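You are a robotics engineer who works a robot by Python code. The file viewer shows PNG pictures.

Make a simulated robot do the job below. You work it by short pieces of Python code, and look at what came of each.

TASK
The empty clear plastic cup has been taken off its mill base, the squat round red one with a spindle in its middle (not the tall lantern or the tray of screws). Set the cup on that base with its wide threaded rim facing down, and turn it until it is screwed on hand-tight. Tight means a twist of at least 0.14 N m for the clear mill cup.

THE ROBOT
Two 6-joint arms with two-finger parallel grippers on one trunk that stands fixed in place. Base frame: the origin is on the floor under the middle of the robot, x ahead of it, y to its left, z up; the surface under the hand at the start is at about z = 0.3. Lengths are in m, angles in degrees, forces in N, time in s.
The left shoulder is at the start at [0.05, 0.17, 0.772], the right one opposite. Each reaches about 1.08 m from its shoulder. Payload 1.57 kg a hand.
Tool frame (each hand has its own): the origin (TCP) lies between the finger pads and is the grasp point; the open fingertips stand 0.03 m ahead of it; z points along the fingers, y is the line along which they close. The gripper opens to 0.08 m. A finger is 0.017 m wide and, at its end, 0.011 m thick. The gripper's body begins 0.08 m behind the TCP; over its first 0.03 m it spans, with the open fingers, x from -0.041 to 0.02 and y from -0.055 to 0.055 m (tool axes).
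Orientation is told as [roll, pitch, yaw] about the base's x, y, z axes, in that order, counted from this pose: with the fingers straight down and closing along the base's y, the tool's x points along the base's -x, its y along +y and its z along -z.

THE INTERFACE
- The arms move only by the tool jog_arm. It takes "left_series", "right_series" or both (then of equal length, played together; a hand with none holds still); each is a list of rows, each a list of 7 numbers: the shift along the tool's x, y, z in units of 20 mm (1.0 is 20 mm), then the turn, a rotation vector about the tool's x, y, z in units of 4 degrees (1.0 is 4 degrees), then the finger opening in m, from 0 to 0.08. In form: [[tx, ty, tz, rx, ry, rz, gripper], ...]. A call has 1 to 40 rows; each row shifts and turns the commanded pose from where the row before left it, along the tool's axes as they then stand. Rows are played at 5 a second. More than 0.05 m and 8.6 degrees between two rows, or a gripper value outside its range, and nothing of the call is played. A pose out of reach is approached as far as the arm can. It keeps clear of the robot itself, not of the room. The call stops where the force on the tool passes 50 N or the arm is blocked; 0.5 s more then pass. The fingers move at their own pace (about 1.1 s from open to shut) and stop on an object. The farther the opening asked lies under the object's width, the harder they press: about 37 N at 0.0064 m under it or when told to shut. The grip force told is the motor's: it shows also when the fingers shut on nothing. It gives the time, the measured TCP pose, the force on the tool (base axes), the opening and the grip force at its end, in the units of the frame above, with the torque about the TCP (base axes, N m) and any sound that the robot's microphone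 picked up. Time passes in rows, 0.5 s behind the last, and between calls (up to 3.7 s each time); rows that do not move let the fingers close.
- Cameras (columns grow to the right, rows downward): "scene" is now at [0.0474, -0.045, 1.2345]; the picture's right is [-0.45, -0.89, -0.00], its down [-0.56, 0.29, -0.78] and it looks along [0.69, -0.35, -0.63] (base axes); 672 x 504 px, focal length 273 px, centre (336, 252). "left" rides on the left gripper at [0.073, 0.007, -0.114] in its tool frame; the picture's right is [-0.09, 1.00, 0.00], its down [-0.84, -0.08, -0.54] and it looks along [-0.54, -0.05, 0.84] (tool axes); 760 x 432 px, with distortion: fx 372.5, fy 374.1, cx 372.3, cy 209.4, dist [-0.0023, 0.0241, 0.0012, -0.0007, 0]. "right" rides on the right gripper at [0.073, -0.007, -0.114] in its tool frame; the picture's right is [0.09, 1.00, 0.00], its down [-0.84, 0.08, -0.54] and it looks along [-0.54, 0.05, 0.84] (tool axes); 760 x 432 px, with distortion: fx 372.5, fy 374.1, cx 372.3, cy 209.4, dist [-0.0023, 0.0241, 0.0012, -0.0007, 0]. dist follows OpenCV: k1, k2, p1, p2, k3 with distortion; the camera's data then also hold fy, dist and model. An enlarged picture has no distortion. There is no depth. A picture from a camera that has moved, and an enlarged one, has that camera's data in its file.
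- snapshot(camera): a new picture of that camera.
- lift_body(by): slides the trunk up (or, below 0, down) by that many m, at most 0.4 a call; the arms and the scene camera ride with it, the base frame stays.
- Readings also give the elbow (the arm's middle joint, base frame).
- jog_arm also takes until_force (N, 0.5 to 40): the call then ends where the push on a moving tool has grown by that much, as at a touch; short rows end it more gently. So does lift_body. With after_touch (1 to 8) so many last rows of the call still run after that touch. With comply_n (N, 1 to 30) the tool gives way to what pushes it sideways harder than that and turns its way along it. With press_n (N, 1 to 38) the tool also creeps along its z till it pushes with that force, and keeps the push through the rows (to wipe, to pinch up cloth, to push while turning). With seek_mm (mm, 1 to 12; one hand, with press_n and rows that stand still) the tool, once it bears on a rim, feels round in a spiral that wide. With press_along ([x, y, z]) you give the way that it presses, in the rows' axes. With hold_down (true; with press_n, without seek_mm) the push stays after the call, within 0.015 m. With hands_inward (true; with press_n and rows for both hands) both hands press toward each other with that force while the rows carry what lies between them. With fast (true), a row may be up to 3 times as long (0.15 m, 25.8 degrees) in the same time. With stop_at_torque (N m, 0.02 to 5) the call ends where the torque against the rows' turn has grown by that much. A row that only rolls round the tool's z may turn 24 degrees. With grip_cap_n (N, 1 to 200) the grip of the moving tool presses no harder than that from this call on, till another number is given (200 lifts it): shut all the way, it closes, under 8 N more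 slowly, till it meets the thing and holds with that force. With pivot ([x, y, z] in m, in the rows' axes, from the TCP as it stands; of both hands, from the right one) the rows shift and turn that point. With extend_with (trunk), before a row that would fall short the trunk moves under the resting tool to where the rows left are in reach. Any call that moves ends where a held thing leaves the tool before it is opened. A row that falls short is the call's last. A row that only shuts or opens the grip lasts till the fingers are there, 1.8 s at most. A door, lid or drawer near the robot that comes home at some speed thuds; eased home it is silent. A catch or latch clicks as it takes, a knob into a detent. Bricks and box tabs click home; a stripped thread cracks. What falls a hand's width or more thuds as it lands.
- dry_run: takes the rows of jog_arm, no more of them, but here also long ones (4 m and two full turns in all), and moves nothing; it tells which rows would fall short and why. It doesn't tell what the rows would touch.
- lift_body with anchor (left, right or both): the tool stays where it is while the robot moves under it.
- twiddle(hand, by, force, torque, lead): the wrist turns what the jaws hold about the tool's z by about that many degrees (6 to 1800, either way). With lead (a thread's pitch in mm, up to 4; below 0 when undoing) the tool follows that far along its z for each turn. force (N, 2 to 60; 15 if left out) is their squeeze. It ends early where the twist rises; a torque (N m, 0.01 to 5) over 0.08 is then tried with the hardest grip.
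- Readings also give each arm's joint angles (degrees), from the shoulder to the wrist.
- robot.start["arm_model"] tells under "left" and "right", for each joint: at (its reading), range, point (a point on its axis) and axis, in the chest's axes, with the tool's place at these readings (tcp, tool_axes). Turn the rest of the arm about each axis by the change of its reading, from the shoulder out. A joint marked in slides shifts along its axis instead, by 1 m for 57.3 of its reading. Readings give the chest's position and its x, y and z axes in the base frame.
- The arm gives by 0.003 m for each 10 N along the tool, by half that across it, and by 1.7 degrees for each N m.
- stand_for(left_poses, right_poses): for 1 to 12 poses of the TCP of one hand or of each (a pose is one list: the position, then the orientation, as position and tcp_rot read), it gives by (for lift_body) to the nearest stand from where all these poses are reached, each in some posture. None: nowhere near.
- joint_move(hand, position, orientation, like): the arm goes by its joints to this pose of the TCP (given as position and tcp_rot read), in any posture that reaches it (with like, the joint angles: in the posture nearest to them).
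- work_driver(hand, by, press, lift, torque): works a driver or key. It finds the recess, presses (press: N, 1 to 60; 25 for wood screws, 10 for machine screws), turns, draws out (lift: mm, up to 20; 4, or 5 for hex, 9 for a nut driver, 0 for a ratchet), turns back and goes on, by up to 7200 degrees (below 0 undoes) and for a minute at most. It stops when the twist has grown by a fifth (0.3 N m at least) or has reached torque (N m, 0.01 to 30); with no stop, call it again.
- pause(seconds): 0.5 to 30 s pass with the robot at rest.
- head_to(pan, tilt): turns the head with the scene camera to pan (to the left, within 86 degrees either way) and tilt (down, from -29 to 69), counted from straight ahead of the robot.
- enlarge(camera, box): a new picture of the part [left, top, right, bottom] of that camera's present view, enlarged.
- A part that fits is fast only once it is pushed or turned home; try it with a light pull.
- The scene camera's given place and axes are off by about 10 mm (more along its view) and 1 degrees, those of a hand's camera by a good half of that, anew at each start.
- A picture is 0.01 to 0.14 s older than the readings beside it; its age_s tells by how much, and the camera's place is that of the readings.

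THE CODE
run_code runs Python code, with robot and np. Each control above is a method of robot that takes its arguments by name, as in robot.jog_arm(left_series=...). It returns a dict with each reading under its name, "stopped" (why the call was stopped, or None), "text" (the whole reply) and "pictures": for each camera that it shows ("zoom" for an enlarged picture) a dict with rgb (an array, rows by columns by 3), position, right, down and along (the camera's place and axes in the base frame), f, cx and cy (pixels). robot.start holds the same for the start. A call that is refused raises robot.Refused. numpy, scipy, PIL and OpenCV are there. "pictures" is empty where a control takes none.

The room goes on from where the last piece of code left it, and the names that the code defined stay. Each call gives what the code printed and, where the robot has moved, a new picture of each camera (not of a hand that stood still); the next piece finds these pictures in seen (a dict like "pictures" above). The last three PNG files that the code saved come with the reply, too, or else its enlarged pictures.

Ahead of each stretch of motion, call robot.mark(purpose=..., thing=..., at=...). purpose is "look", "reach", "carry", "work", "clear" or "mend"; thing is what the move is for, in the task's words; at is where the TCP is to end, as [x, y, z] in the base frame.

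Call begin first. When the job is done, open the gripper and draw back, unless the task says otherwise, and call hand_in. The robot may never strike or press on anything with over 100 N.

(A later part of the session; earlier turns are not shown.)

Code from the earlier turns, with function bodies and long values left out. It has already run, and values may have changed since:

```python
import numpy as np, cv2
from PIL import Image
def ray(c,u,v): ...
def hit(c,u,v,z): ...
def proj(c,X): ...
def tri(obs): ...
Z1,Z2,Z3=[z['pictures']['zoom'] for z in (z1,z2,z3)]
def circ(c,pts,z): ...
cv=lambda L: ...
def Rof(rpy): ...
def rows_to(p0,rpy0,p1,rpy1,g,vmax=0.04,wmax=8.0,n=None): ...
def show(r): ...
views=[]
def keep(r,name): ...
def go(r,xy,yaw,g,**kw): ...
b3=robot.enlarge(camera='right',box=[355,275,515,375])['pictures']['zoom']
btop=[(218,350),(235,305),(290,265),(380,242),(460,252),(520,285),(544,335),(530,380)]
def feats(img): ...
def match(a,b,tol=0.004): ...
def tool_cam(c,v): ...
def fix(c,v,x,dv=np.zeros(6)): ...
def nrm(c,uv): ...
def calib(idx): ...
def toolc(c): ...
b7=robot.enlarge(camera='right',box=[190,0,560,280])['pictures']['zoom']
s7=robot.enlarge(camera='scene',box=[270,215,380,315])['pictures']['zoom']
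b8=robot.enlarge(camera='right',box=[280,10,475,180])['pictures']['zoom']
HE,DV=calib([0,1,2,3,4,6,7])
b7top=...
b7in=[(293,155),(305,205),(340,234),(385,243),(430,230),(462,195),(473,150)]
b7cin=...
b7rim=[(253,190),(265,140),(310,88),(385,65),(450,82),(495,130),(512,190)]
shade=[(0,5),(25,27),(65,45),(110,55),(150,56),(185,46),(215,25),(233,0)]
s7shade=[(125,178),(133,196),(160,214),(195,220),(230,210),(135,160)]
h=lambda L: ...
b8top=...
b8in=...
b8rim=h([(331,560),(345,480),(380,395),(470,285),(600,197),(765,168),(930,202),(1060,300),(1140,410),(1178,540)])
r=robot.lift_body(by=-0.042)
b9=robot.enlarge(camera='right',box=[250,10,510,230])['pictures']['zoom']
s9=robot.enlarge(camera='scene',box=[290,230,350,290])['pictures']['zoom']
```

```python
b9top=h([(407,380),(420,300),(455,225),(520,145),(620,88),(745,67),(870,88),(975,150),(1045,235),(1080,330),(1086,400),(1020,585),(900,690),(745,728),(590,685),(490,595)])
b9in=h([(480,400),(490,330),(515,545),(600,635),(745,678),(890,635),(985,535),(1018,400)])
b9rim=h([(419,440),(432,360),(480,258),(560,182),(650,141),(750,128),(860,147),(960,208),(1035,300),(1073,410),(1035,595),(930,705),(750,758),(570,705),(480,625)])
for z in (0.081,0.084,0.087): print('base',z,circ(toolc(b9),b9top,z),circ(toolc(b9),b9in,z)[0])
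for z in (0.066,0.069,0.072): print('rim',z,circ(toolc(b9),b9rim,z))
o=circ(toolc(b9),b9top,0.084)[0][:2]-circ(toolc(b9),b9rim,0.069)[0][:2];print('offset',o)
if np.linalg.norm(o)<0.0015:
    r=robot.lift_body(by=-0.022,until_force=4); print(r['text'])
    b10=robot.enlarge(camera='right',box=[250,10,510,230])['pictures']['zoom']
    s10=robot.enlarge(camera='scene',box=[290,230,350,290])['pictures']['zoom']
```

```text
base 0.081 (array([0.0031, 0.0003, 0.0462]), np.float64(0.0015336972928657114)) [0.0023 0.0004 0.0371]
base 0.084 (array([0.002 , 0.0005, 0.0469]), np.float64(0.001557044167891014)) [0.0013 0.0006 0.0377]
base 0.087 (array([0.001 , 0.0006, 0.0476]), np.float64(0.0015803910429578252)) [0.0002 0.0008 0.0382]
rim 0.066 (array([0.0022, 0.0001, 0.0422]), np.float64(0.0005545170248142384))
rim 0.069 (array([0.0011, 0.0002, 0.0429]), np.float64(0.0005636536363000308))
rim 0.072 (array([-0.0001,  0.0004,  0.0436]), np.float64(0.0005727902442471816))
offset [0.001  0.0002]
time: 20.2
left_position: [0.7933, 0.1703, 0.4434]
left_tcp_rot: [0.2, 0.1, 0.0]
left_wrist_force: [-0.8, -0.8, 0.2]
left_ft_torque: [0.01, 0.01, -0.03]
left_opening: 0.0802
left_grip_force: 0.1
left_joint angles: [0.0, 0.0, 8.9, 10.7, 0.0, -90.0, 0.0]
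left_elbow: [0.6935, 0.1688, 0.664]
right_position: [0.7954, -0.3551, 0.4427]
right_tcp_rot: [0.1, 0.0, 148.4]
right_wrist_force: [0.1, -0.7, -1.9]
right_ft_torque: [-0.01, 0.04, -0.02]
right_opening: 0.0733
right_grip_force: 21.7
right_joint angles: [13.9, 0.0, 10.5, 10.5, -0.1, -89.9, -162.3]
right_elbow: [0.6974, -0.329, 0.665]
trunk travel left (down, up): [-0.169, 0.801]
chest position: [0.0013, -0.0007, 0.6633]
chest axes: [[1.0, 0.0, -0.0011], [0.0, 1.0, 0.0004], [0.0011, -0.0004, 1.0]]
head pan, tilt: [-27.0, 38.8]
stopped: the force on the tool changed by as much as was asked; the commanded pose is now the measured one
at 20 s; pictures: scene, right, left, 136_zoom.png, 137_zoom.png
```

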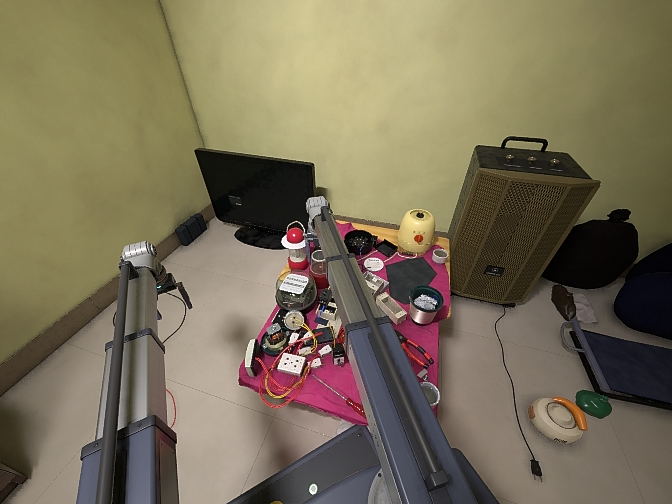

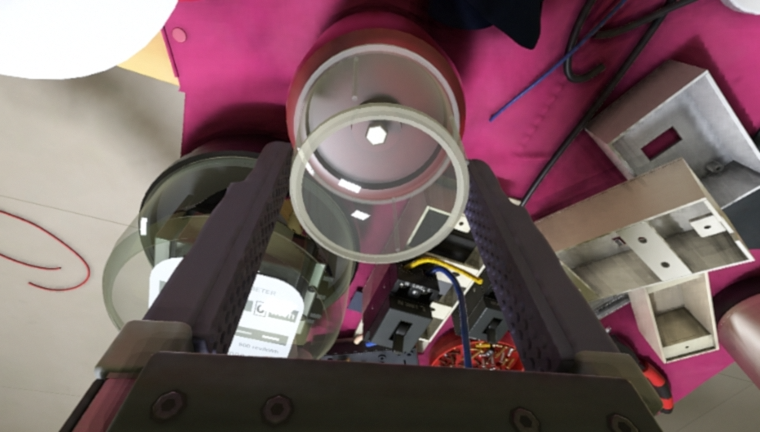

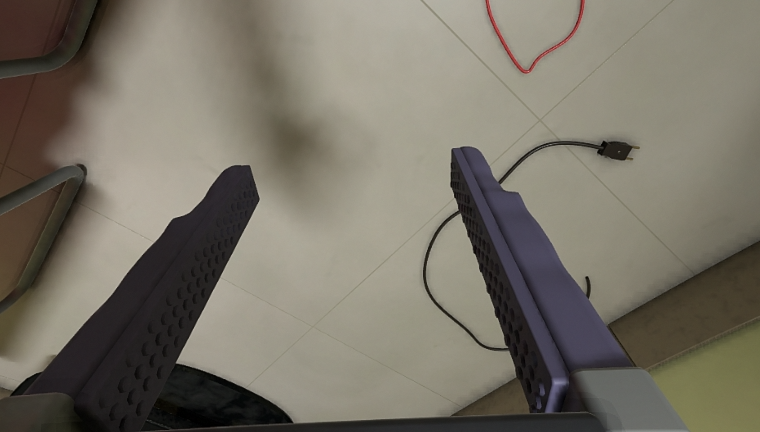

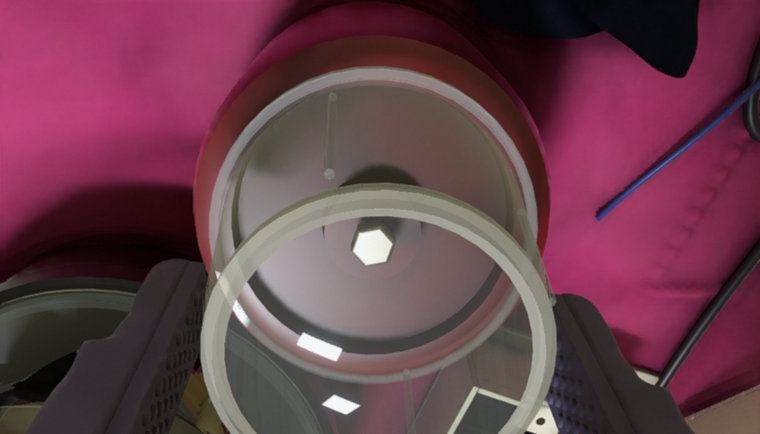

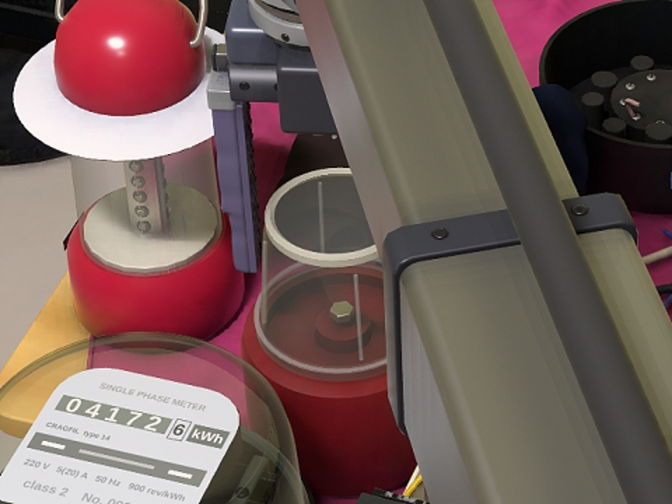

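```python
robot.mark(purpose='work',thing='screw the clear cup onto the red mill base',at=[0.7954,-0.3551,0.438])
try:
    r=robot.jog_arm(right_series=[[0,0,0,0,0,w,0.0] for w in (0,1.5,3,3,3,1.5)],press_n=8,stop_at_torque=0.15,grip_cap_n=30)
    print(r['text']); keep(r,'turn1')
    b11=robot.enlarge(camera='right',box=[250,10,510,230])['pictures']['zoom']
    s11=robot.enlarge(camera='scene',box=[290,230,350,290])['pictures']['zoom']
except robot.Refused as e: print('refused',e)
```

```text
time: 21.1
left_position: [0.7928, 0.1705, 0.4436]
left_tcp_rot: [0.2, 0.1, 0.0]
left_wrist_force: [0.6, -0.3, -0.6]
left_ft_torque: [0.0, -0.02, -0.02]
left_opening: 0.0802
left_grip_force: 0.2
left_joint angles: [0.0, 0.0, 8.9, 10.7, 0.0, -90.0, 0.0]
left_elbow: [0.6935, 0.1688, 0.664]
right_position: [0.7955, -0.3551, 0.4429]
right_tcp_rot: [0.1, -0.1, 148.4]
right_wrist_force: [0.8, 0.3, -2.6]
right_ft_torque: [0.01, -0.01, -0.02]
right_opening: 0.0736
right_grip_force: 29.3
right_joint angles: [13.9, 0.0, 10.5, 10.5, -0.1, -90.0, -162.3]
right_elbow: [0.6979, -0.3288, 0.6645]
right hand out of reach, approached as far as the arm can: row 1 (row 1: the arm can't take that pose from this posture; short by 0.0 m and 0.0 degrees)
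right joints allow a turn about the tool's z of: [330.0, -10.0]
trunk travel left (down, up): [-0.169, 0.801]
chest position: [0.0012, -0.0007, 0.6635]
chest axes: [[1.0, 0.0, -0.0011], [0.0, 1.0, 0.0003], [0.0011, -0.0003, 1.0]]
head pan, tilt: [-27.0, 38.8]
at 21 s; pictures: scene, 141_zoom.png, 142_zoom.png
```

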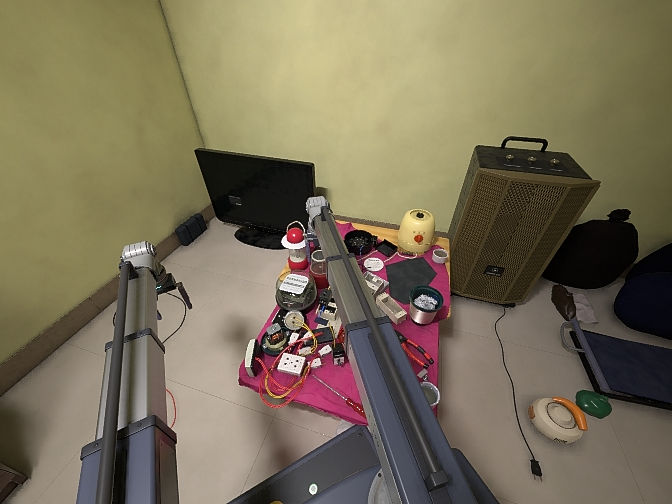

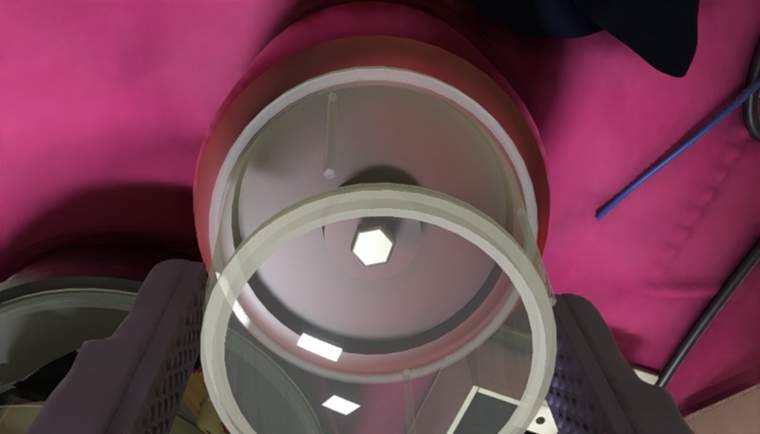

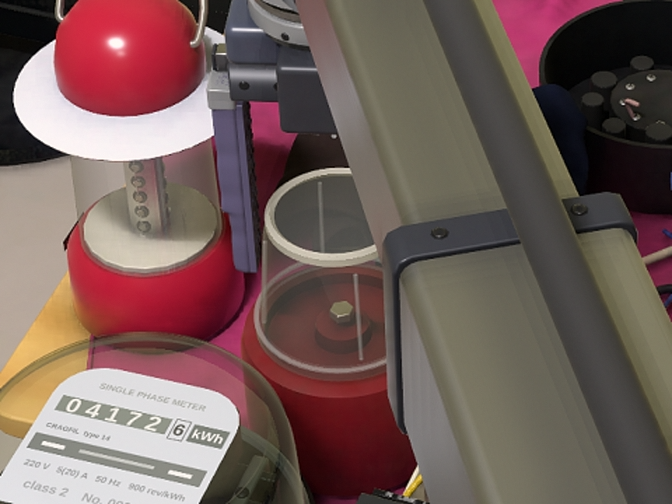

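```python
def brief(r):
    print('t',r['time'],'p',r['right_position'],'rot',r['right_tcp_rot'],'F',r['right_wrist_force'],r.get('right_mean force'),'T',r['right_ft_torque'],'open',r['right_opening'],r['right_grip_force'],'j7',r['right_joint angles'][6],'chest',r['chest position'][2],'|',r['stopped'],'|',[l for l in r['text'].split('\n') if 'sound' in l or 'reach' in l or 'hear' in l])
r=robot.lift_body(by=-0.0025); brief(r)
rows=[[0,0,0,0,0,w,0.0] for w in (1.5,3,3,1.5)]
print(robot.dry_run(right_series=rows)['text'])
r=robot.jog_arm(right_series=rows,stop_at_torque=0.15); print(r['text']); keep(r,'turn1')
b11=robot.enlarge(camera='right',box=[250,10,510,230])['pictures']['zoom']
s11=robot.enlarge(camera='scene',box=[290,230,350,290])['pictures']['zoom']
```

```text
t 21.8 p [0.7947, -0.3523, 0.4409] rot [0.1, -0.1, 148.4] F [-0.8, 0.5, 11.3] None T [0.01, 0.02, 0.02] open 0.0735 29.1 j7 -162.3 chest 0.661 | None | []
every row is in reach
time: 23.0
left_position: [0.7928, 0.1704, 0.4417]
left_tcp_rot: [0.1, 0.0, 0.0]
left_wrist_force: [0.3, 0.9, 0.2]
left_ft_torque: [0.0, 0.01, 0.03]
left_opening: 0.0802
left_grip_force: 0.1
left_joint angles: [0.0, 0.0, 8.9, 10.7, 0.0, -90.0, 0.0]
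left_elbow: [0.6938, 0.17, 0.6605]
right_position: [0.7962, -0.3533, 0.4404]
right_tcp_rot: [0.0, 0.0, 112.6]
right_wrist_force: [1.9, 2.1, 10.7]
right_ft_torque: [-0.03, 0.01, 0.07]
right_opening: 0.0735
right_grip_force: 28.7
right_joint angles: [13.8, 0.0, 10.6, 10.6, 0.0, -90.0, -126.5]
right_elbow: [0.6987, -0.3287, 0.661]
right joints allow a turn about the tool's z of: [290.0, -40.0]
trunk travel left (down, up): [-0.167, 0.803]
chest position: [0.0002, 0.0, 0.6607]
chest axes: [[1.0, 0.0001, -0.0001], [-0.0001, 1.0, -0.0002], [0.0001, 0.0002, 1.0]]
head pan, tilt: [-27.0, 38.8]
at 23 s; pictures: scene, right, 148_zoom.png, 149_zoom.png
```

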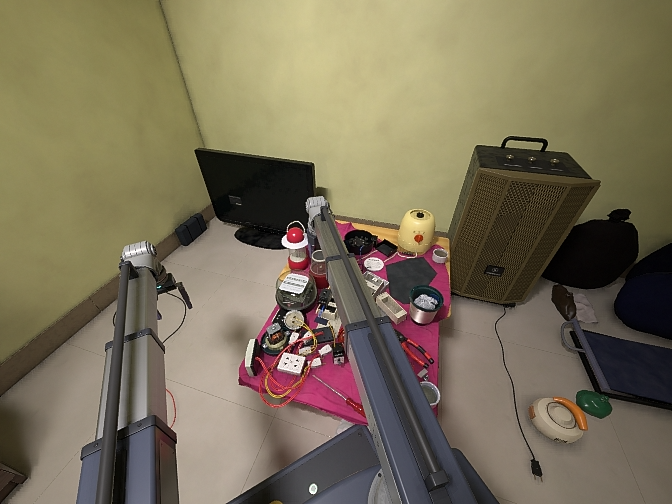

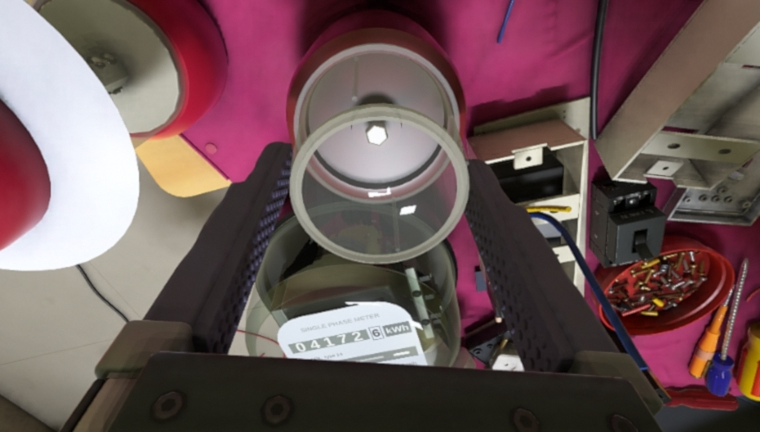

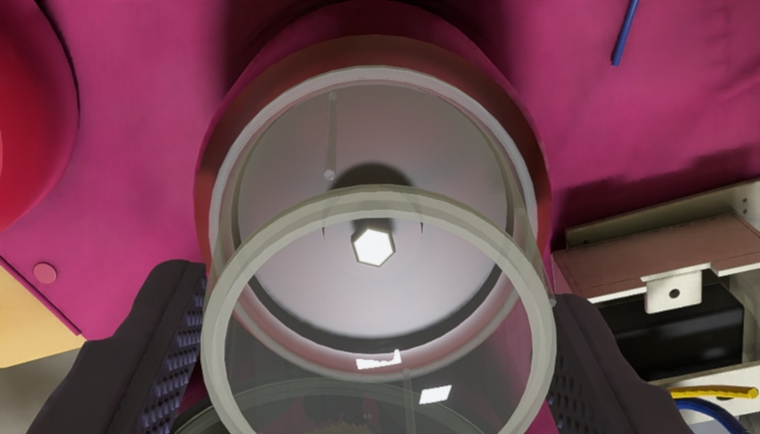

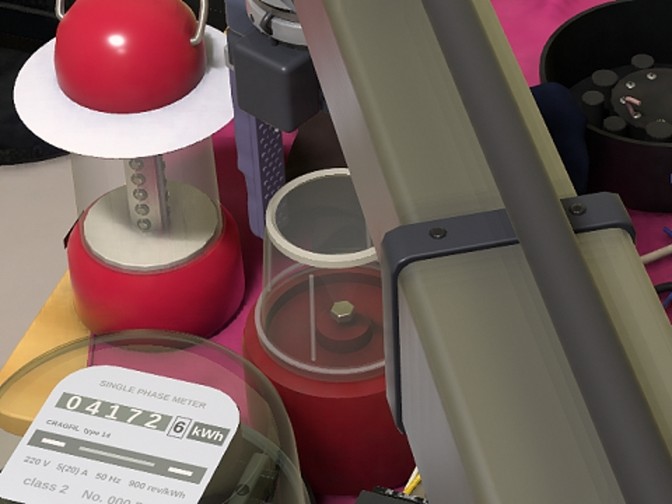

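```python
def shots(i):
    b=robot.enlarge(camera='right',box=[250,10,510,230])['pictures']['zoom']
    s=robot.enlarge(camera='scene',box=[290,230,350,290])['pictures']['zoom']
    return b,s
rows=[[0,0,0,0,0,w,0.0] for w in [1.5]+[2.5]*12+[1.5]]
print(robot.dry_run(right_series=rows)['text'])
r=robot.jog_arm(right_series=rows,stop_at_torque=0.09); brief(r); print(r['text'].split('right_elbow')[1]); keep(r,'turn2')
b12,s12=shots(12)
```

```text
every row is in reach
t 26.2 p [0.7958, -0.3546, 0.4409] rot [0.2, -0.1, -19.7] F [-0.2, -0.4, -0.8] None T [0.0, -0.03, -0.02] open 0.0736 29.1 j7 5.8 chest 0.6616 | None | []
: [0.6966, -0.3314, 0.6602]
right joints allow a turn about the tool's z of: [160.0, -170.0]
trunk travel left (down, up): [-0.167, 0.803]
chest position: [0.0004, -0.0003, 0.6616]
chest axes: [[1.0, 0.0, -0.001], [0.0, 1.0, 0.0003], [0.001, -0.0003, 1.0]]
head pan, tilt: [-27.0, 38.8]
at 26 s; pictures: scene, right, 154_zoom.png, 155_zoom.png
```

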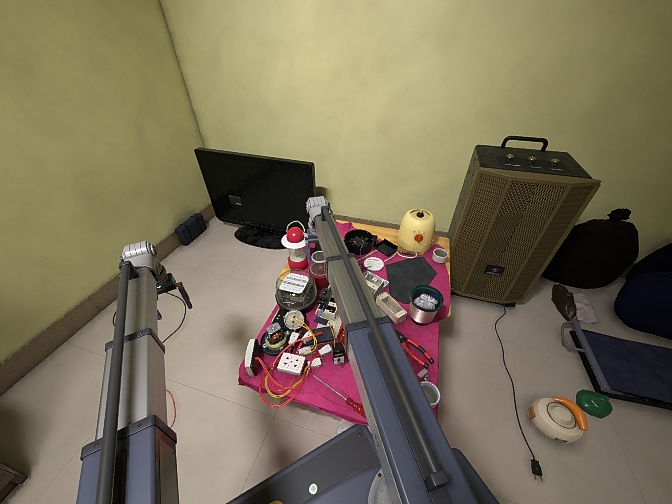

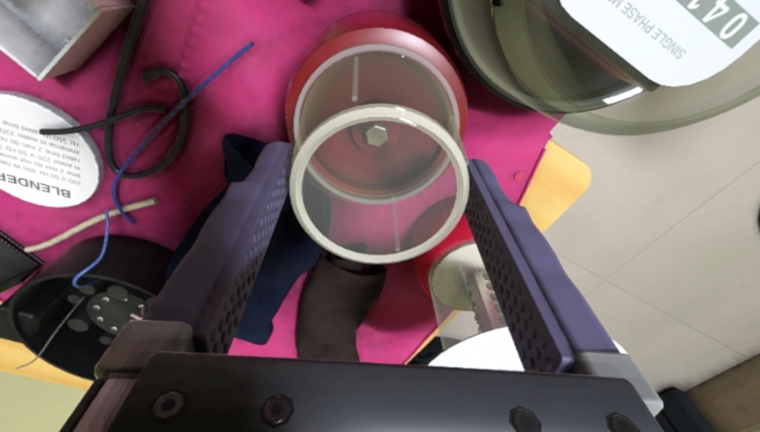

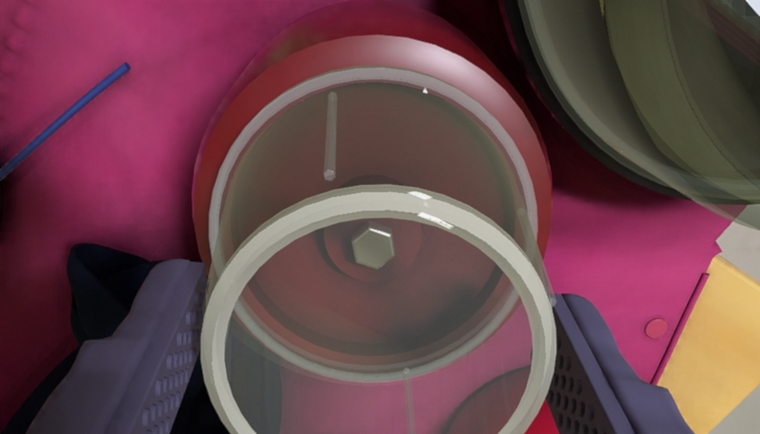

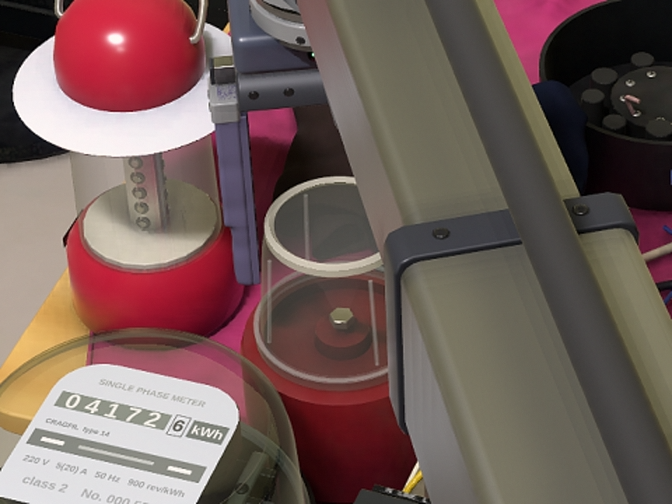

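```python
def topdown(c,cen,z,half=0.052,N=520):
    g=np.linspace(half,-half,N);X,Y=np.meshgrid(g,g,indexing='ij')
    Pp=np.stack([X.ravel()+cen[0],Y.ravel()+cen[1],np.full(X.size,z)],1)
    uv=proj(c,Pp).astype(np.float32).reshape(N,N,2)
    return cv2.remap(c['rgb'],uv[...,0],uv[...,1],cv2.INTER_CUBIC)
vn={v['name']:v for v in views}
v10=views[-3]  # same pose as b10
print([v['name'] for v in views], v10['p'],v10['rpy'])
items=[('b8',fix(b8,views[7],HE),(380,253)),('b10',fix(b10,v10,HE),(373,246)),('b11',fix(b11,views[-2],HE),(373,247)),('b12',fix(b12,views[-1],HE),(373,248))]
ims=[];hexs=[]
for n,c,uv in items:
    cen=hit(c,*uv,0.378);print(n,cen)
    ims.append(topdown(c,cen,0.362));hexs.append(topdown(c,cen,0.378,0.009,520))
Image.fromarray(np.vstack([np.hstack(ims),np.hstack(hexs)])).save('td.png')
def hp(im):
    g=np.log(im[...,0].astype(np.float32)+5);a=cv2.GaussianBlur(g,(0,0),3)-cv2.GaussianBlur(g,(0,0),18)
    return np.clip(128+a*2000,0,255).astype(np.uint8)
cz=hit(Z2,327,186,0.378);z0=topdown(Z2,cz,0.362)
Image.fromarray(np.vstack([np.hstack([hp(z0),hp(ims[0]),hp(ims[1])]),np.hstack([z0[...,0],hp(ims[2]),hp(ims[3])])])).save('hp.png')
```

```text
['start', 'mid', 'mid2', 'overcup', 'nearcup', 'grip', 'lifted', 'overbase', 'nearbase', 'turn1', 'turn1', 'turn2'] [ 0.7955 -0.3551  0.4429] [  0.1  -0.1 148.4]
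b8 [ 0.7951 -0.3553  0.378 ]
b10 [ 0.7962 -0.3557  0.378 ]
b11 [ 0.7969 -0.3549  0.378 ]
b12 [ 0.7947 -0.354   0.378 ]
at 26 s; pictures: hp.png
```

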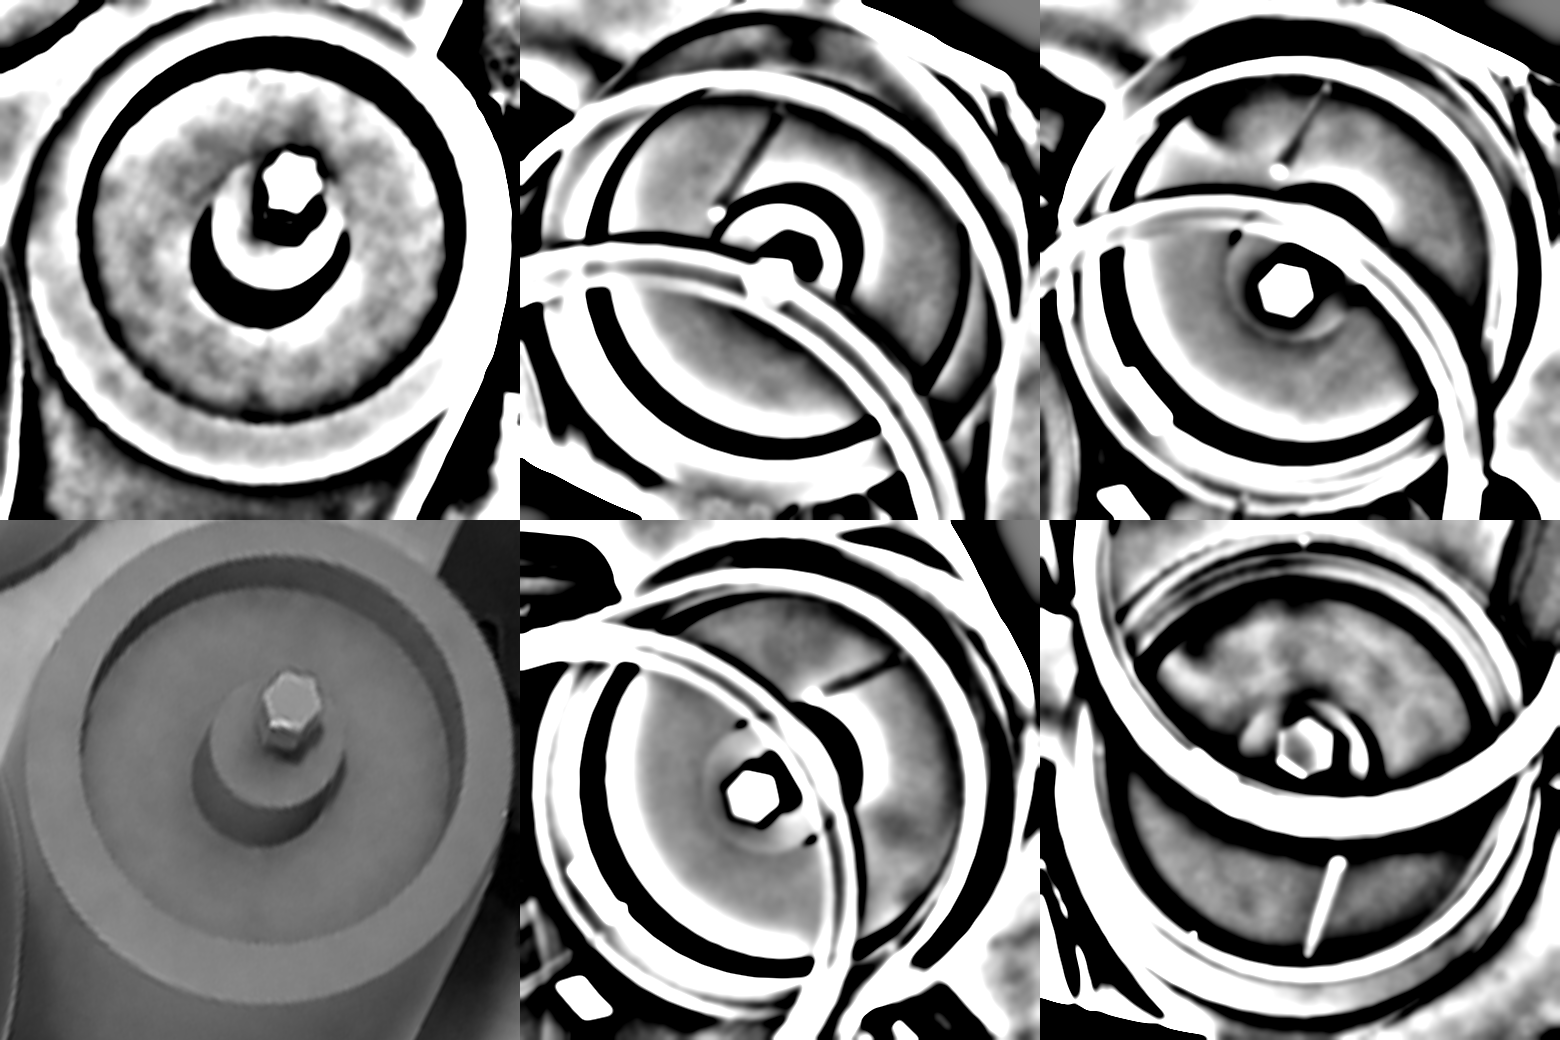

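View /workdir/runs/start0/td.png

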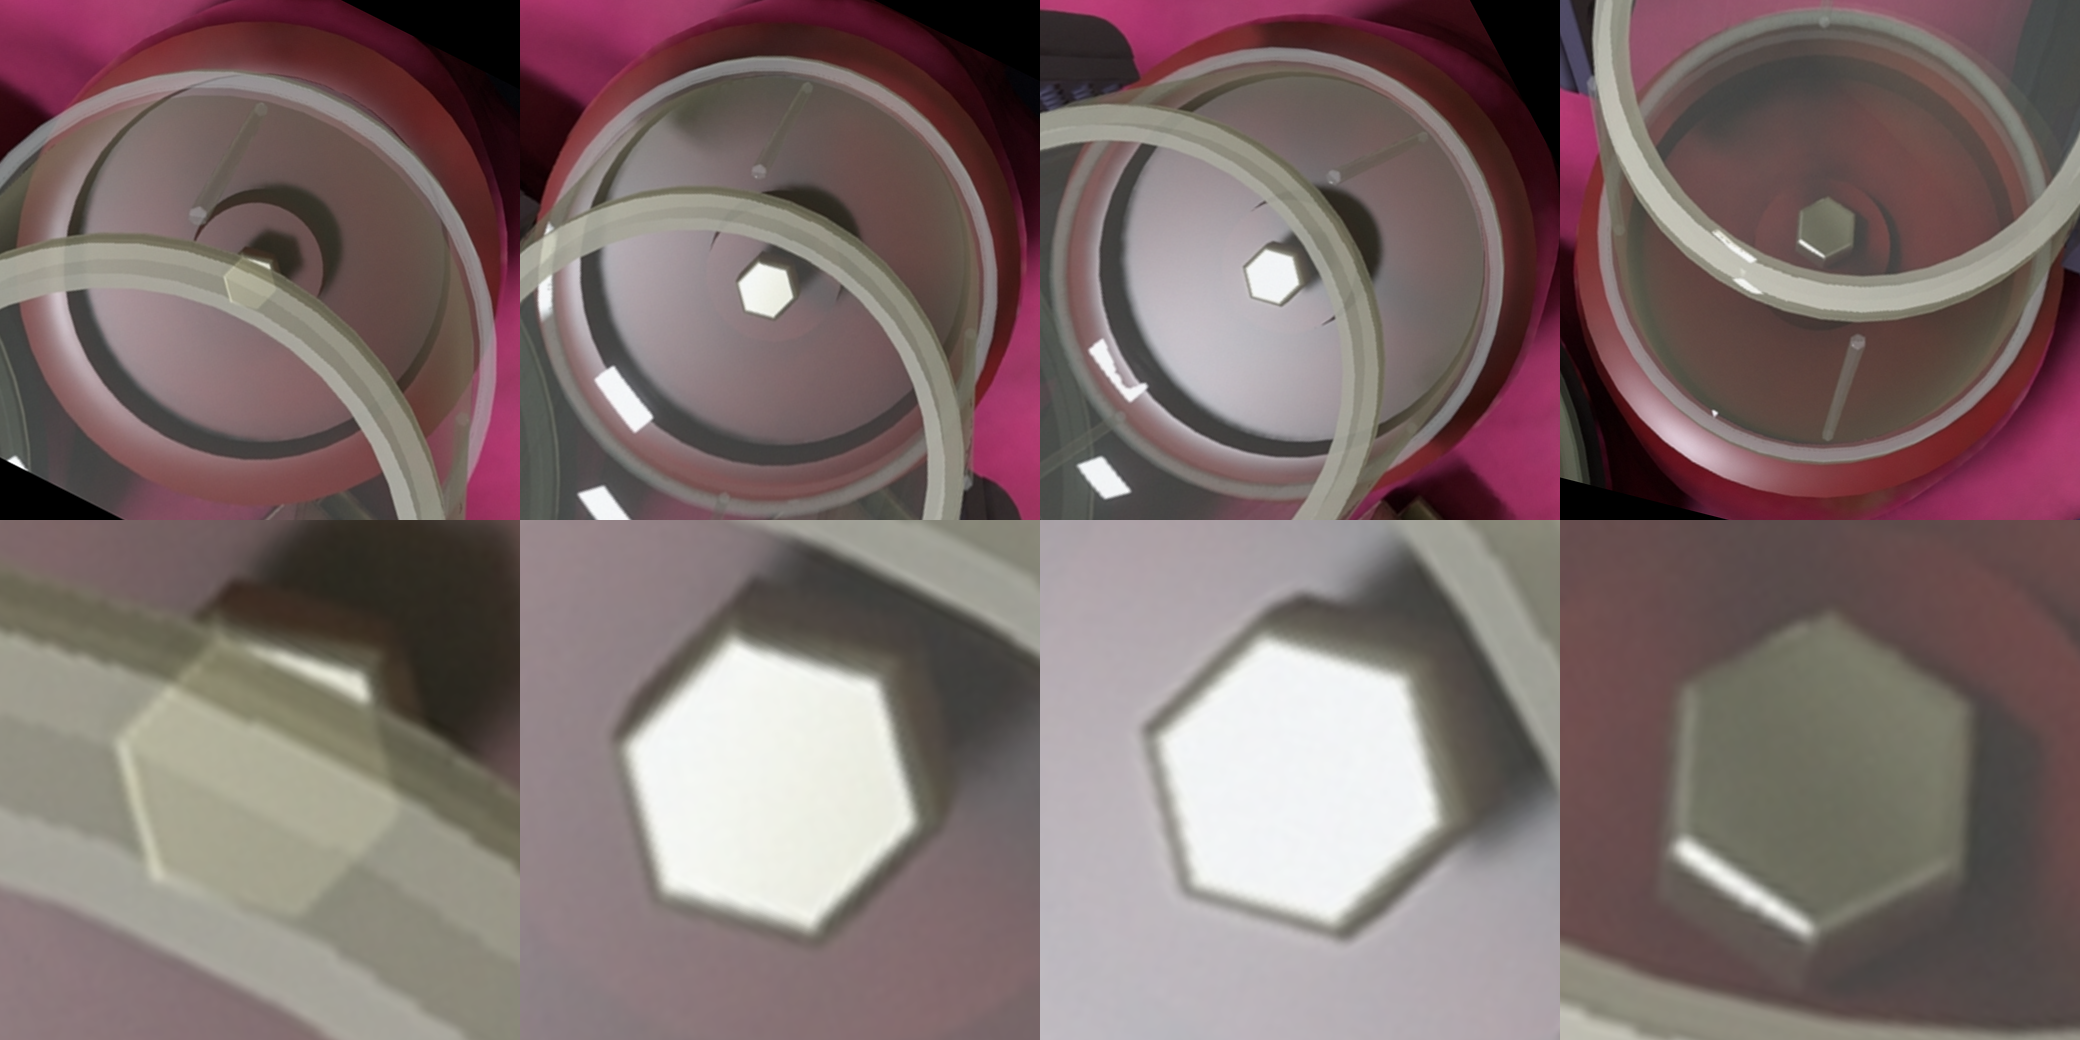

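```python
def up(z,box,s): 
    return np.array(Image.fromarray(z['rgb']).crop(box).resize(((box[2]-box[0])*s,(box[3]-box[1])*s),Image.BICUBIC))
box=(220,150,420,504)
Image.fromarray(np.hstack([up(s,box,3) for s in (s10,s11,s12)])).save('cmp.png')
s13=robot.enlarge(camera='scene',box=[300,245,345,300])['pictures']['zoom']
Image.fromarray(s13['rgb']).resize((1344,1008),Image.BICUBIC).save('s13.png')
for s in (s9,s10,s11,s12): print(s['position'],s['along'])
for v in views[-4:]: print(v['name'],v['p'],v['rpy'],v['cam']['position'])
```

```text
[ 0.0481 -0.0447  1.135 ] [ 0.6935 -0.3542 -0.6273]
[ 0.0482 -0.0448  1.1268] [ 0.6936 -0.3542 -0.6273]
[ 0.0471 -0.0442  1.1249] [ 0.6942 -0.3545 -0.6265]
[ 0.048  -0.0447  1.1244] [ 0.6936 -0.3542 -0.6272]
nearbase [ 0.7959 -0.3555  0.4506] [  0.1   0.  148.4] [ 0.8616 -0.3869  0.5645]
turn1 [ 0.7955 -0.3551  0.4429] [  0.1  -0.1 148.4] [ 0.8623 -0.3861  0.5551]
turn1 [ 0.7962 -0.3533  0.4404] [  0.    0.  112.6] [ 0.8309 -0.4178  0.5555]
turn2 [ 0.7958 -0.3546  0.4409] [  0.2  -0.1 -19.7] [ 0.724  -0.3359  0.5536]
at 26 s; pictures: cmp.png, s13.png
```

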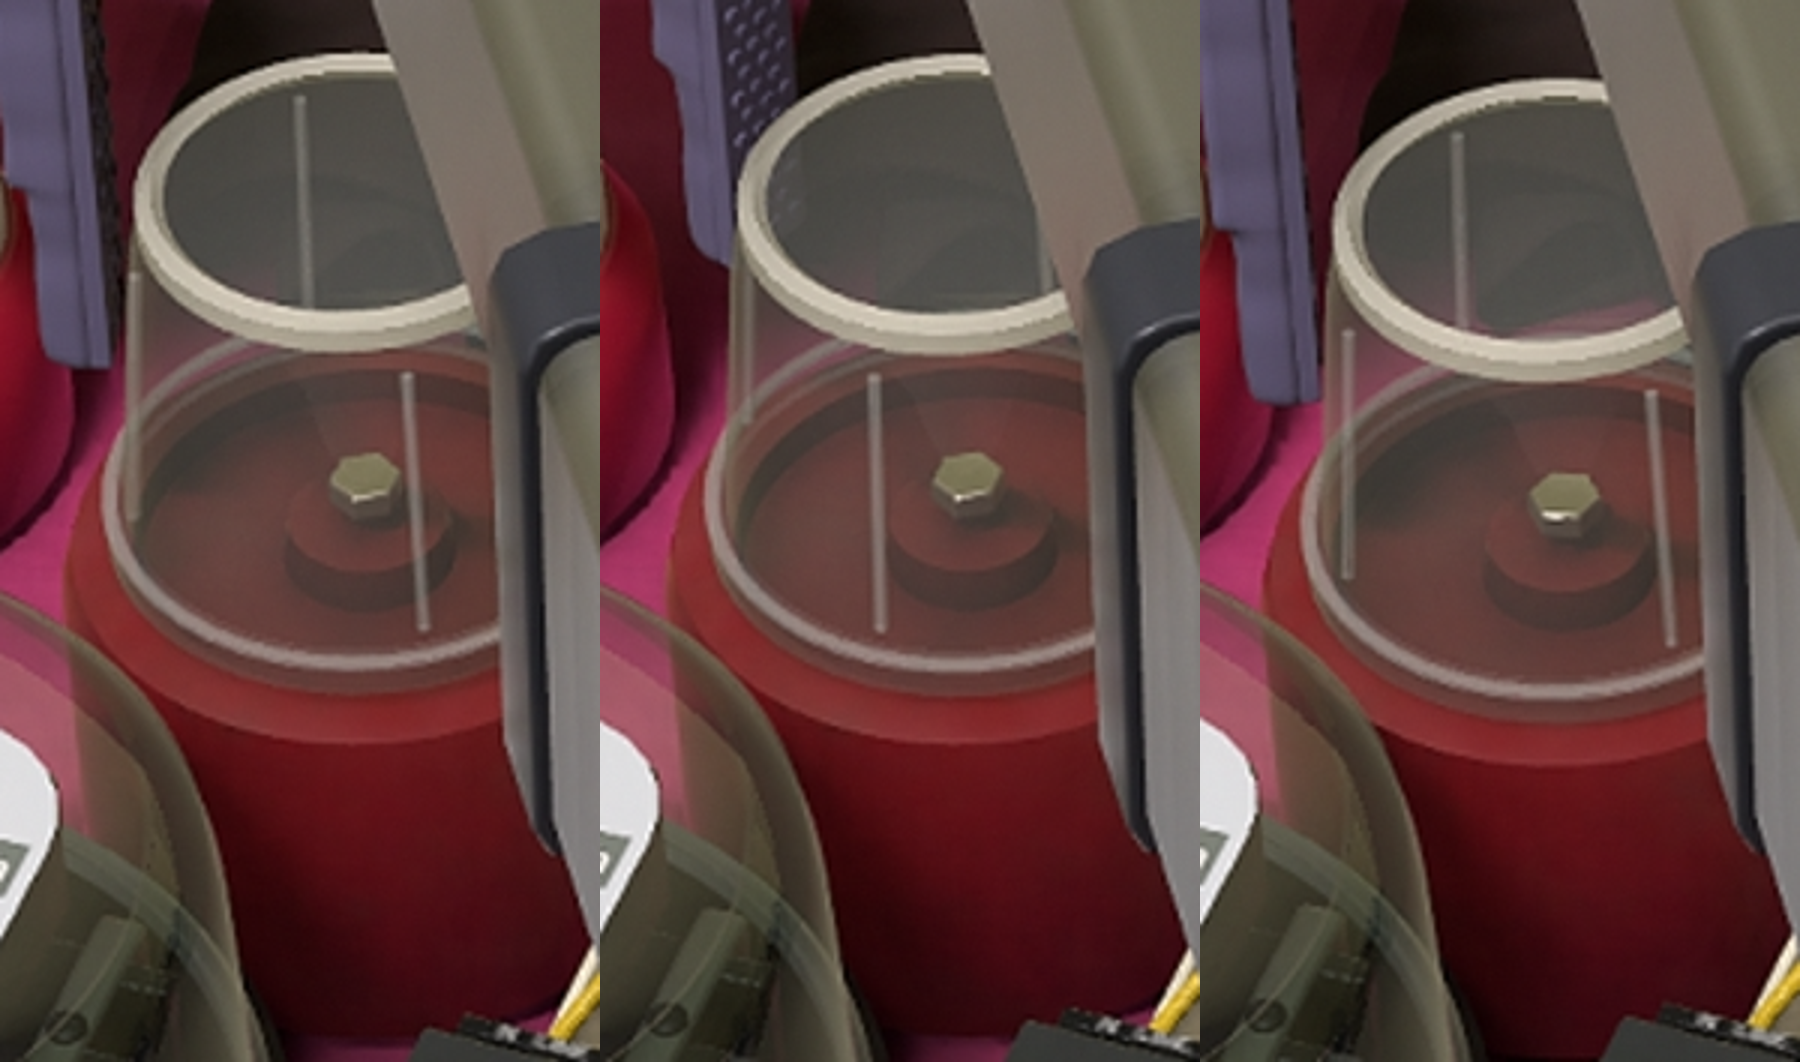

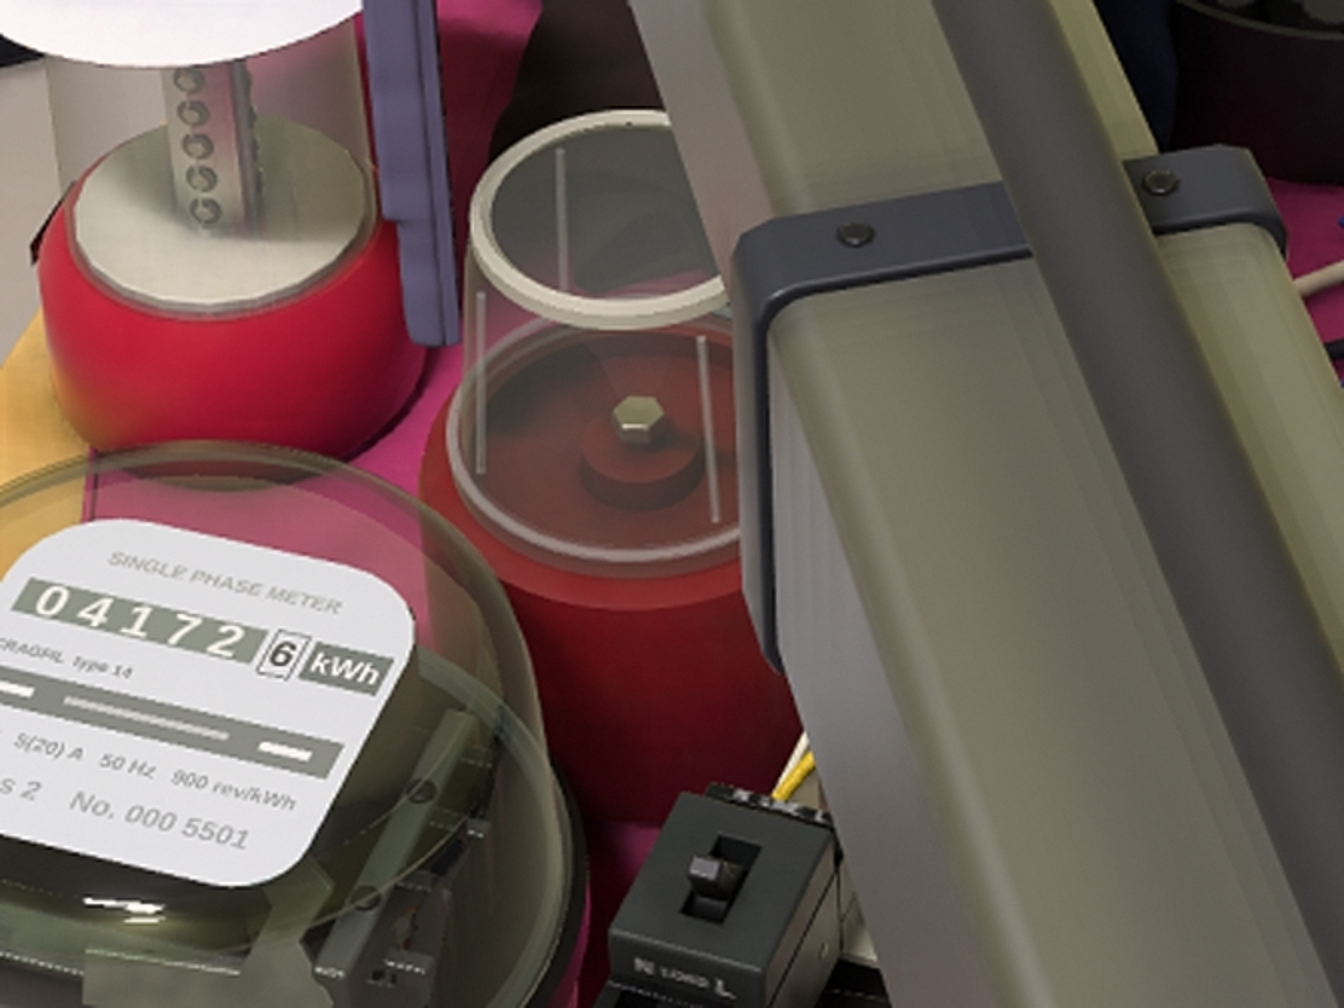

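```python
from scipy.ndimage import map_coordinates, gaussian_filter1d
def polar(c,cen,z,rs,ths):
    R_,T_=np.meshgrid(rs,np.radians(ths),indexing='ij')
    Pp=np.stack([cen[0]+(R_*np.cos(T_)).ravel(),cen[1]+(R_*np.sin(T_)).ravel(),np.full(R_.size,z)],1)
    uv=proj(c,Pp).astype(np.float32).reshape(*R_.shape,2)
    return cv2.remap(c['rgb'],uv[...,0],uv[...,1],cv2.INTER_CUBIC)
b13=robot.enlarge(camera='right',box=[280,10,475,120])['pictures']['zoom']
ths=np.arange(-180,180,0.25);rs=np.arange(0.034,0.054,0.0001)
out=[];PP={}
for n,c,uv in items+[('b13',fix(b13,views[-1],HE),None),('Z2',Z2,(327,186))]:
    if uv: cen=hit(c,*uv,0.378)
    im=polar(c,cen,0.366,rs,ths);PP[n]=im;out.append(im)
Image.fromarray(np.vstack(out)).save('pol.png')
```

```text
at 26 s; pictures: pol.png
```

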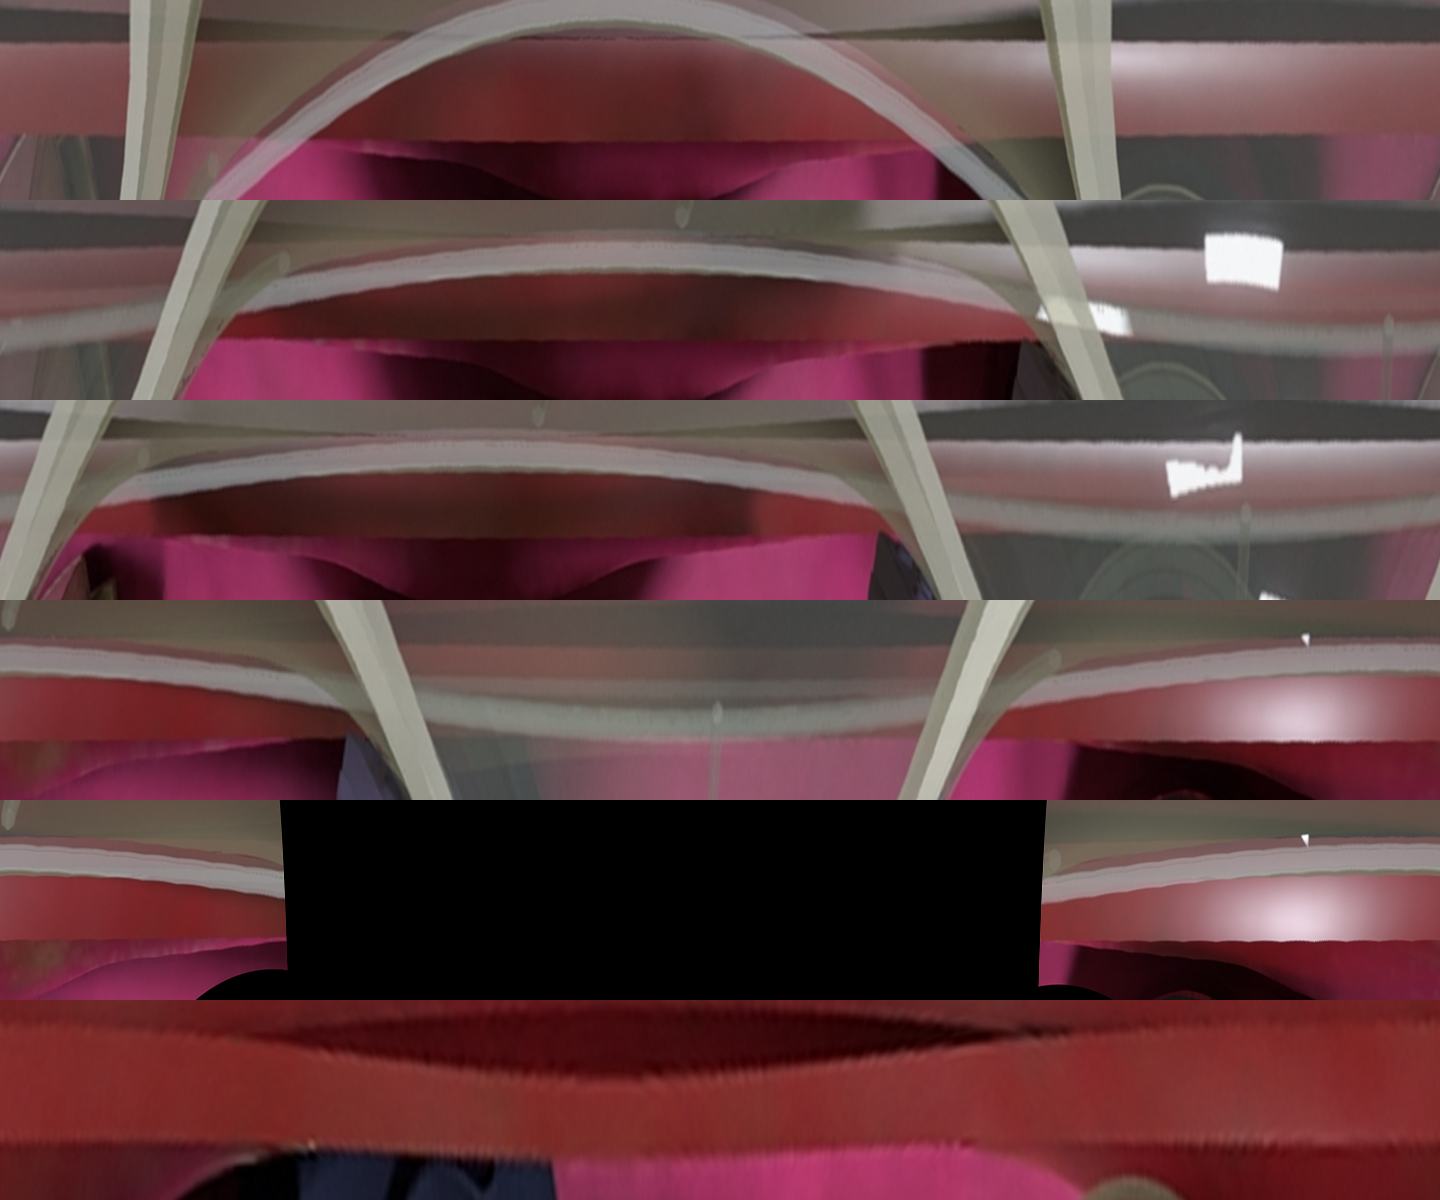

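```python
def edge(im,t0,t1,r0=0.0468,r1=0.0492):
    ii=np.where((rs>=r0)&(rs<=r1))[0];tt=np.arange(t0,t1,0.25);jj=(np.round((tt+180)/0.25).astype(int))%len(ths)
    a=gaussian_filter1d(im.astype(float),1.2,axis=0);g=(np.gradient(a,axis=0)**2).sum(2)[ii][:,jj]
    g=np.clip(g-0.3*g.max(0),0,None)
    return tt,(g*rs[ii,None]).sum(0)/g.sum(0)
def phase(tt,e,Ns=(24,28,30,32,36,40,44,48,56,64)):
    e=e-np.polyval(np.polyfit(tt-tt.mean(),e,4),tt-tt.mean())
    o={N:(e*np.exp(1j*N*np.radians(tt))).mean()*2 for N in Ns}
    return {N:(round(abs(z)*1e6),round(float(np.degrees(np.angle(z))/N%(360/N)),1)) for N,z in o.items()}
for n,t0,t1 in (('b8',-85,30),('b8',105,175),('b10',-80,30),('b11',-110,-10),('b12',110,230),('b13',110,230)):
    print(n,t0,t1,phase(*edge(PP[n],t0,t1)))
```

```text
b8 -85 30 {24: (38, 11.3), 28: (39, 11.0), 30: (40, 5.4), 32: (38, 11.0), 36: (40, 1.2), 40: (40, 2.3), 44: (64, 3.9), 48: (21, 3.9), 56: (9, 5.1), 64: (8, 0.7)}
b8 105 175 {24: (8, 9.7), 28: (22, 5.5), 30: (20, 2.9), 32: (9, 1.7), 36: (23, 0.4), 40: (31, 8.2), 44: (54, 4.4), 48: (13, 1.4), 56: (5, 6.3), 64: (8, 2.3)}
b10 -80 30 {24: (14, 8.9), 28: (10, 1.4), 30: (15, 1.5), 32: (23, 2.8), 36: (22, 4.8), 40: (23, 5.6), 44: (43, 4.5), 48: (16, 7.1), 56: (10, 3.2), 64: (23, 5.2)}
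b11 -110 -10 {24: (23, 12.1), 28: (14, 8.1), 30: (11, 5.6), 32: (13, 4.6), 36: (5, 3.9), 40: (7, 2.9), 44: (45, 3.1), 48: (7, 5.6), 56: (3, 3.6), 64: (12, 4.0)}
b12 110 230 {24: (20, 6.4), 28: (22, 11.8), 30: (17, 1.6), 32: (20, 4.3), 36: (9, 9.4), 40: (17, 5.4), 44: (60, 0.8), 48: (22, 4.0), 56: (6, 3.2), 64: (6, 4.5)}
b13 110 230 {24: (45, 7.1), 28: (48, 12.0), 30: (42, 2.0), 32: (44, 4.5), 36: (28, 8.9), 40: (20, 4.6), 44: (65, 0.8), 48: (31, 4.2), 56: (26, 4.0), 64: (28, 3.7)}
at 26 s; pictures: none, as the robot has not moved
```

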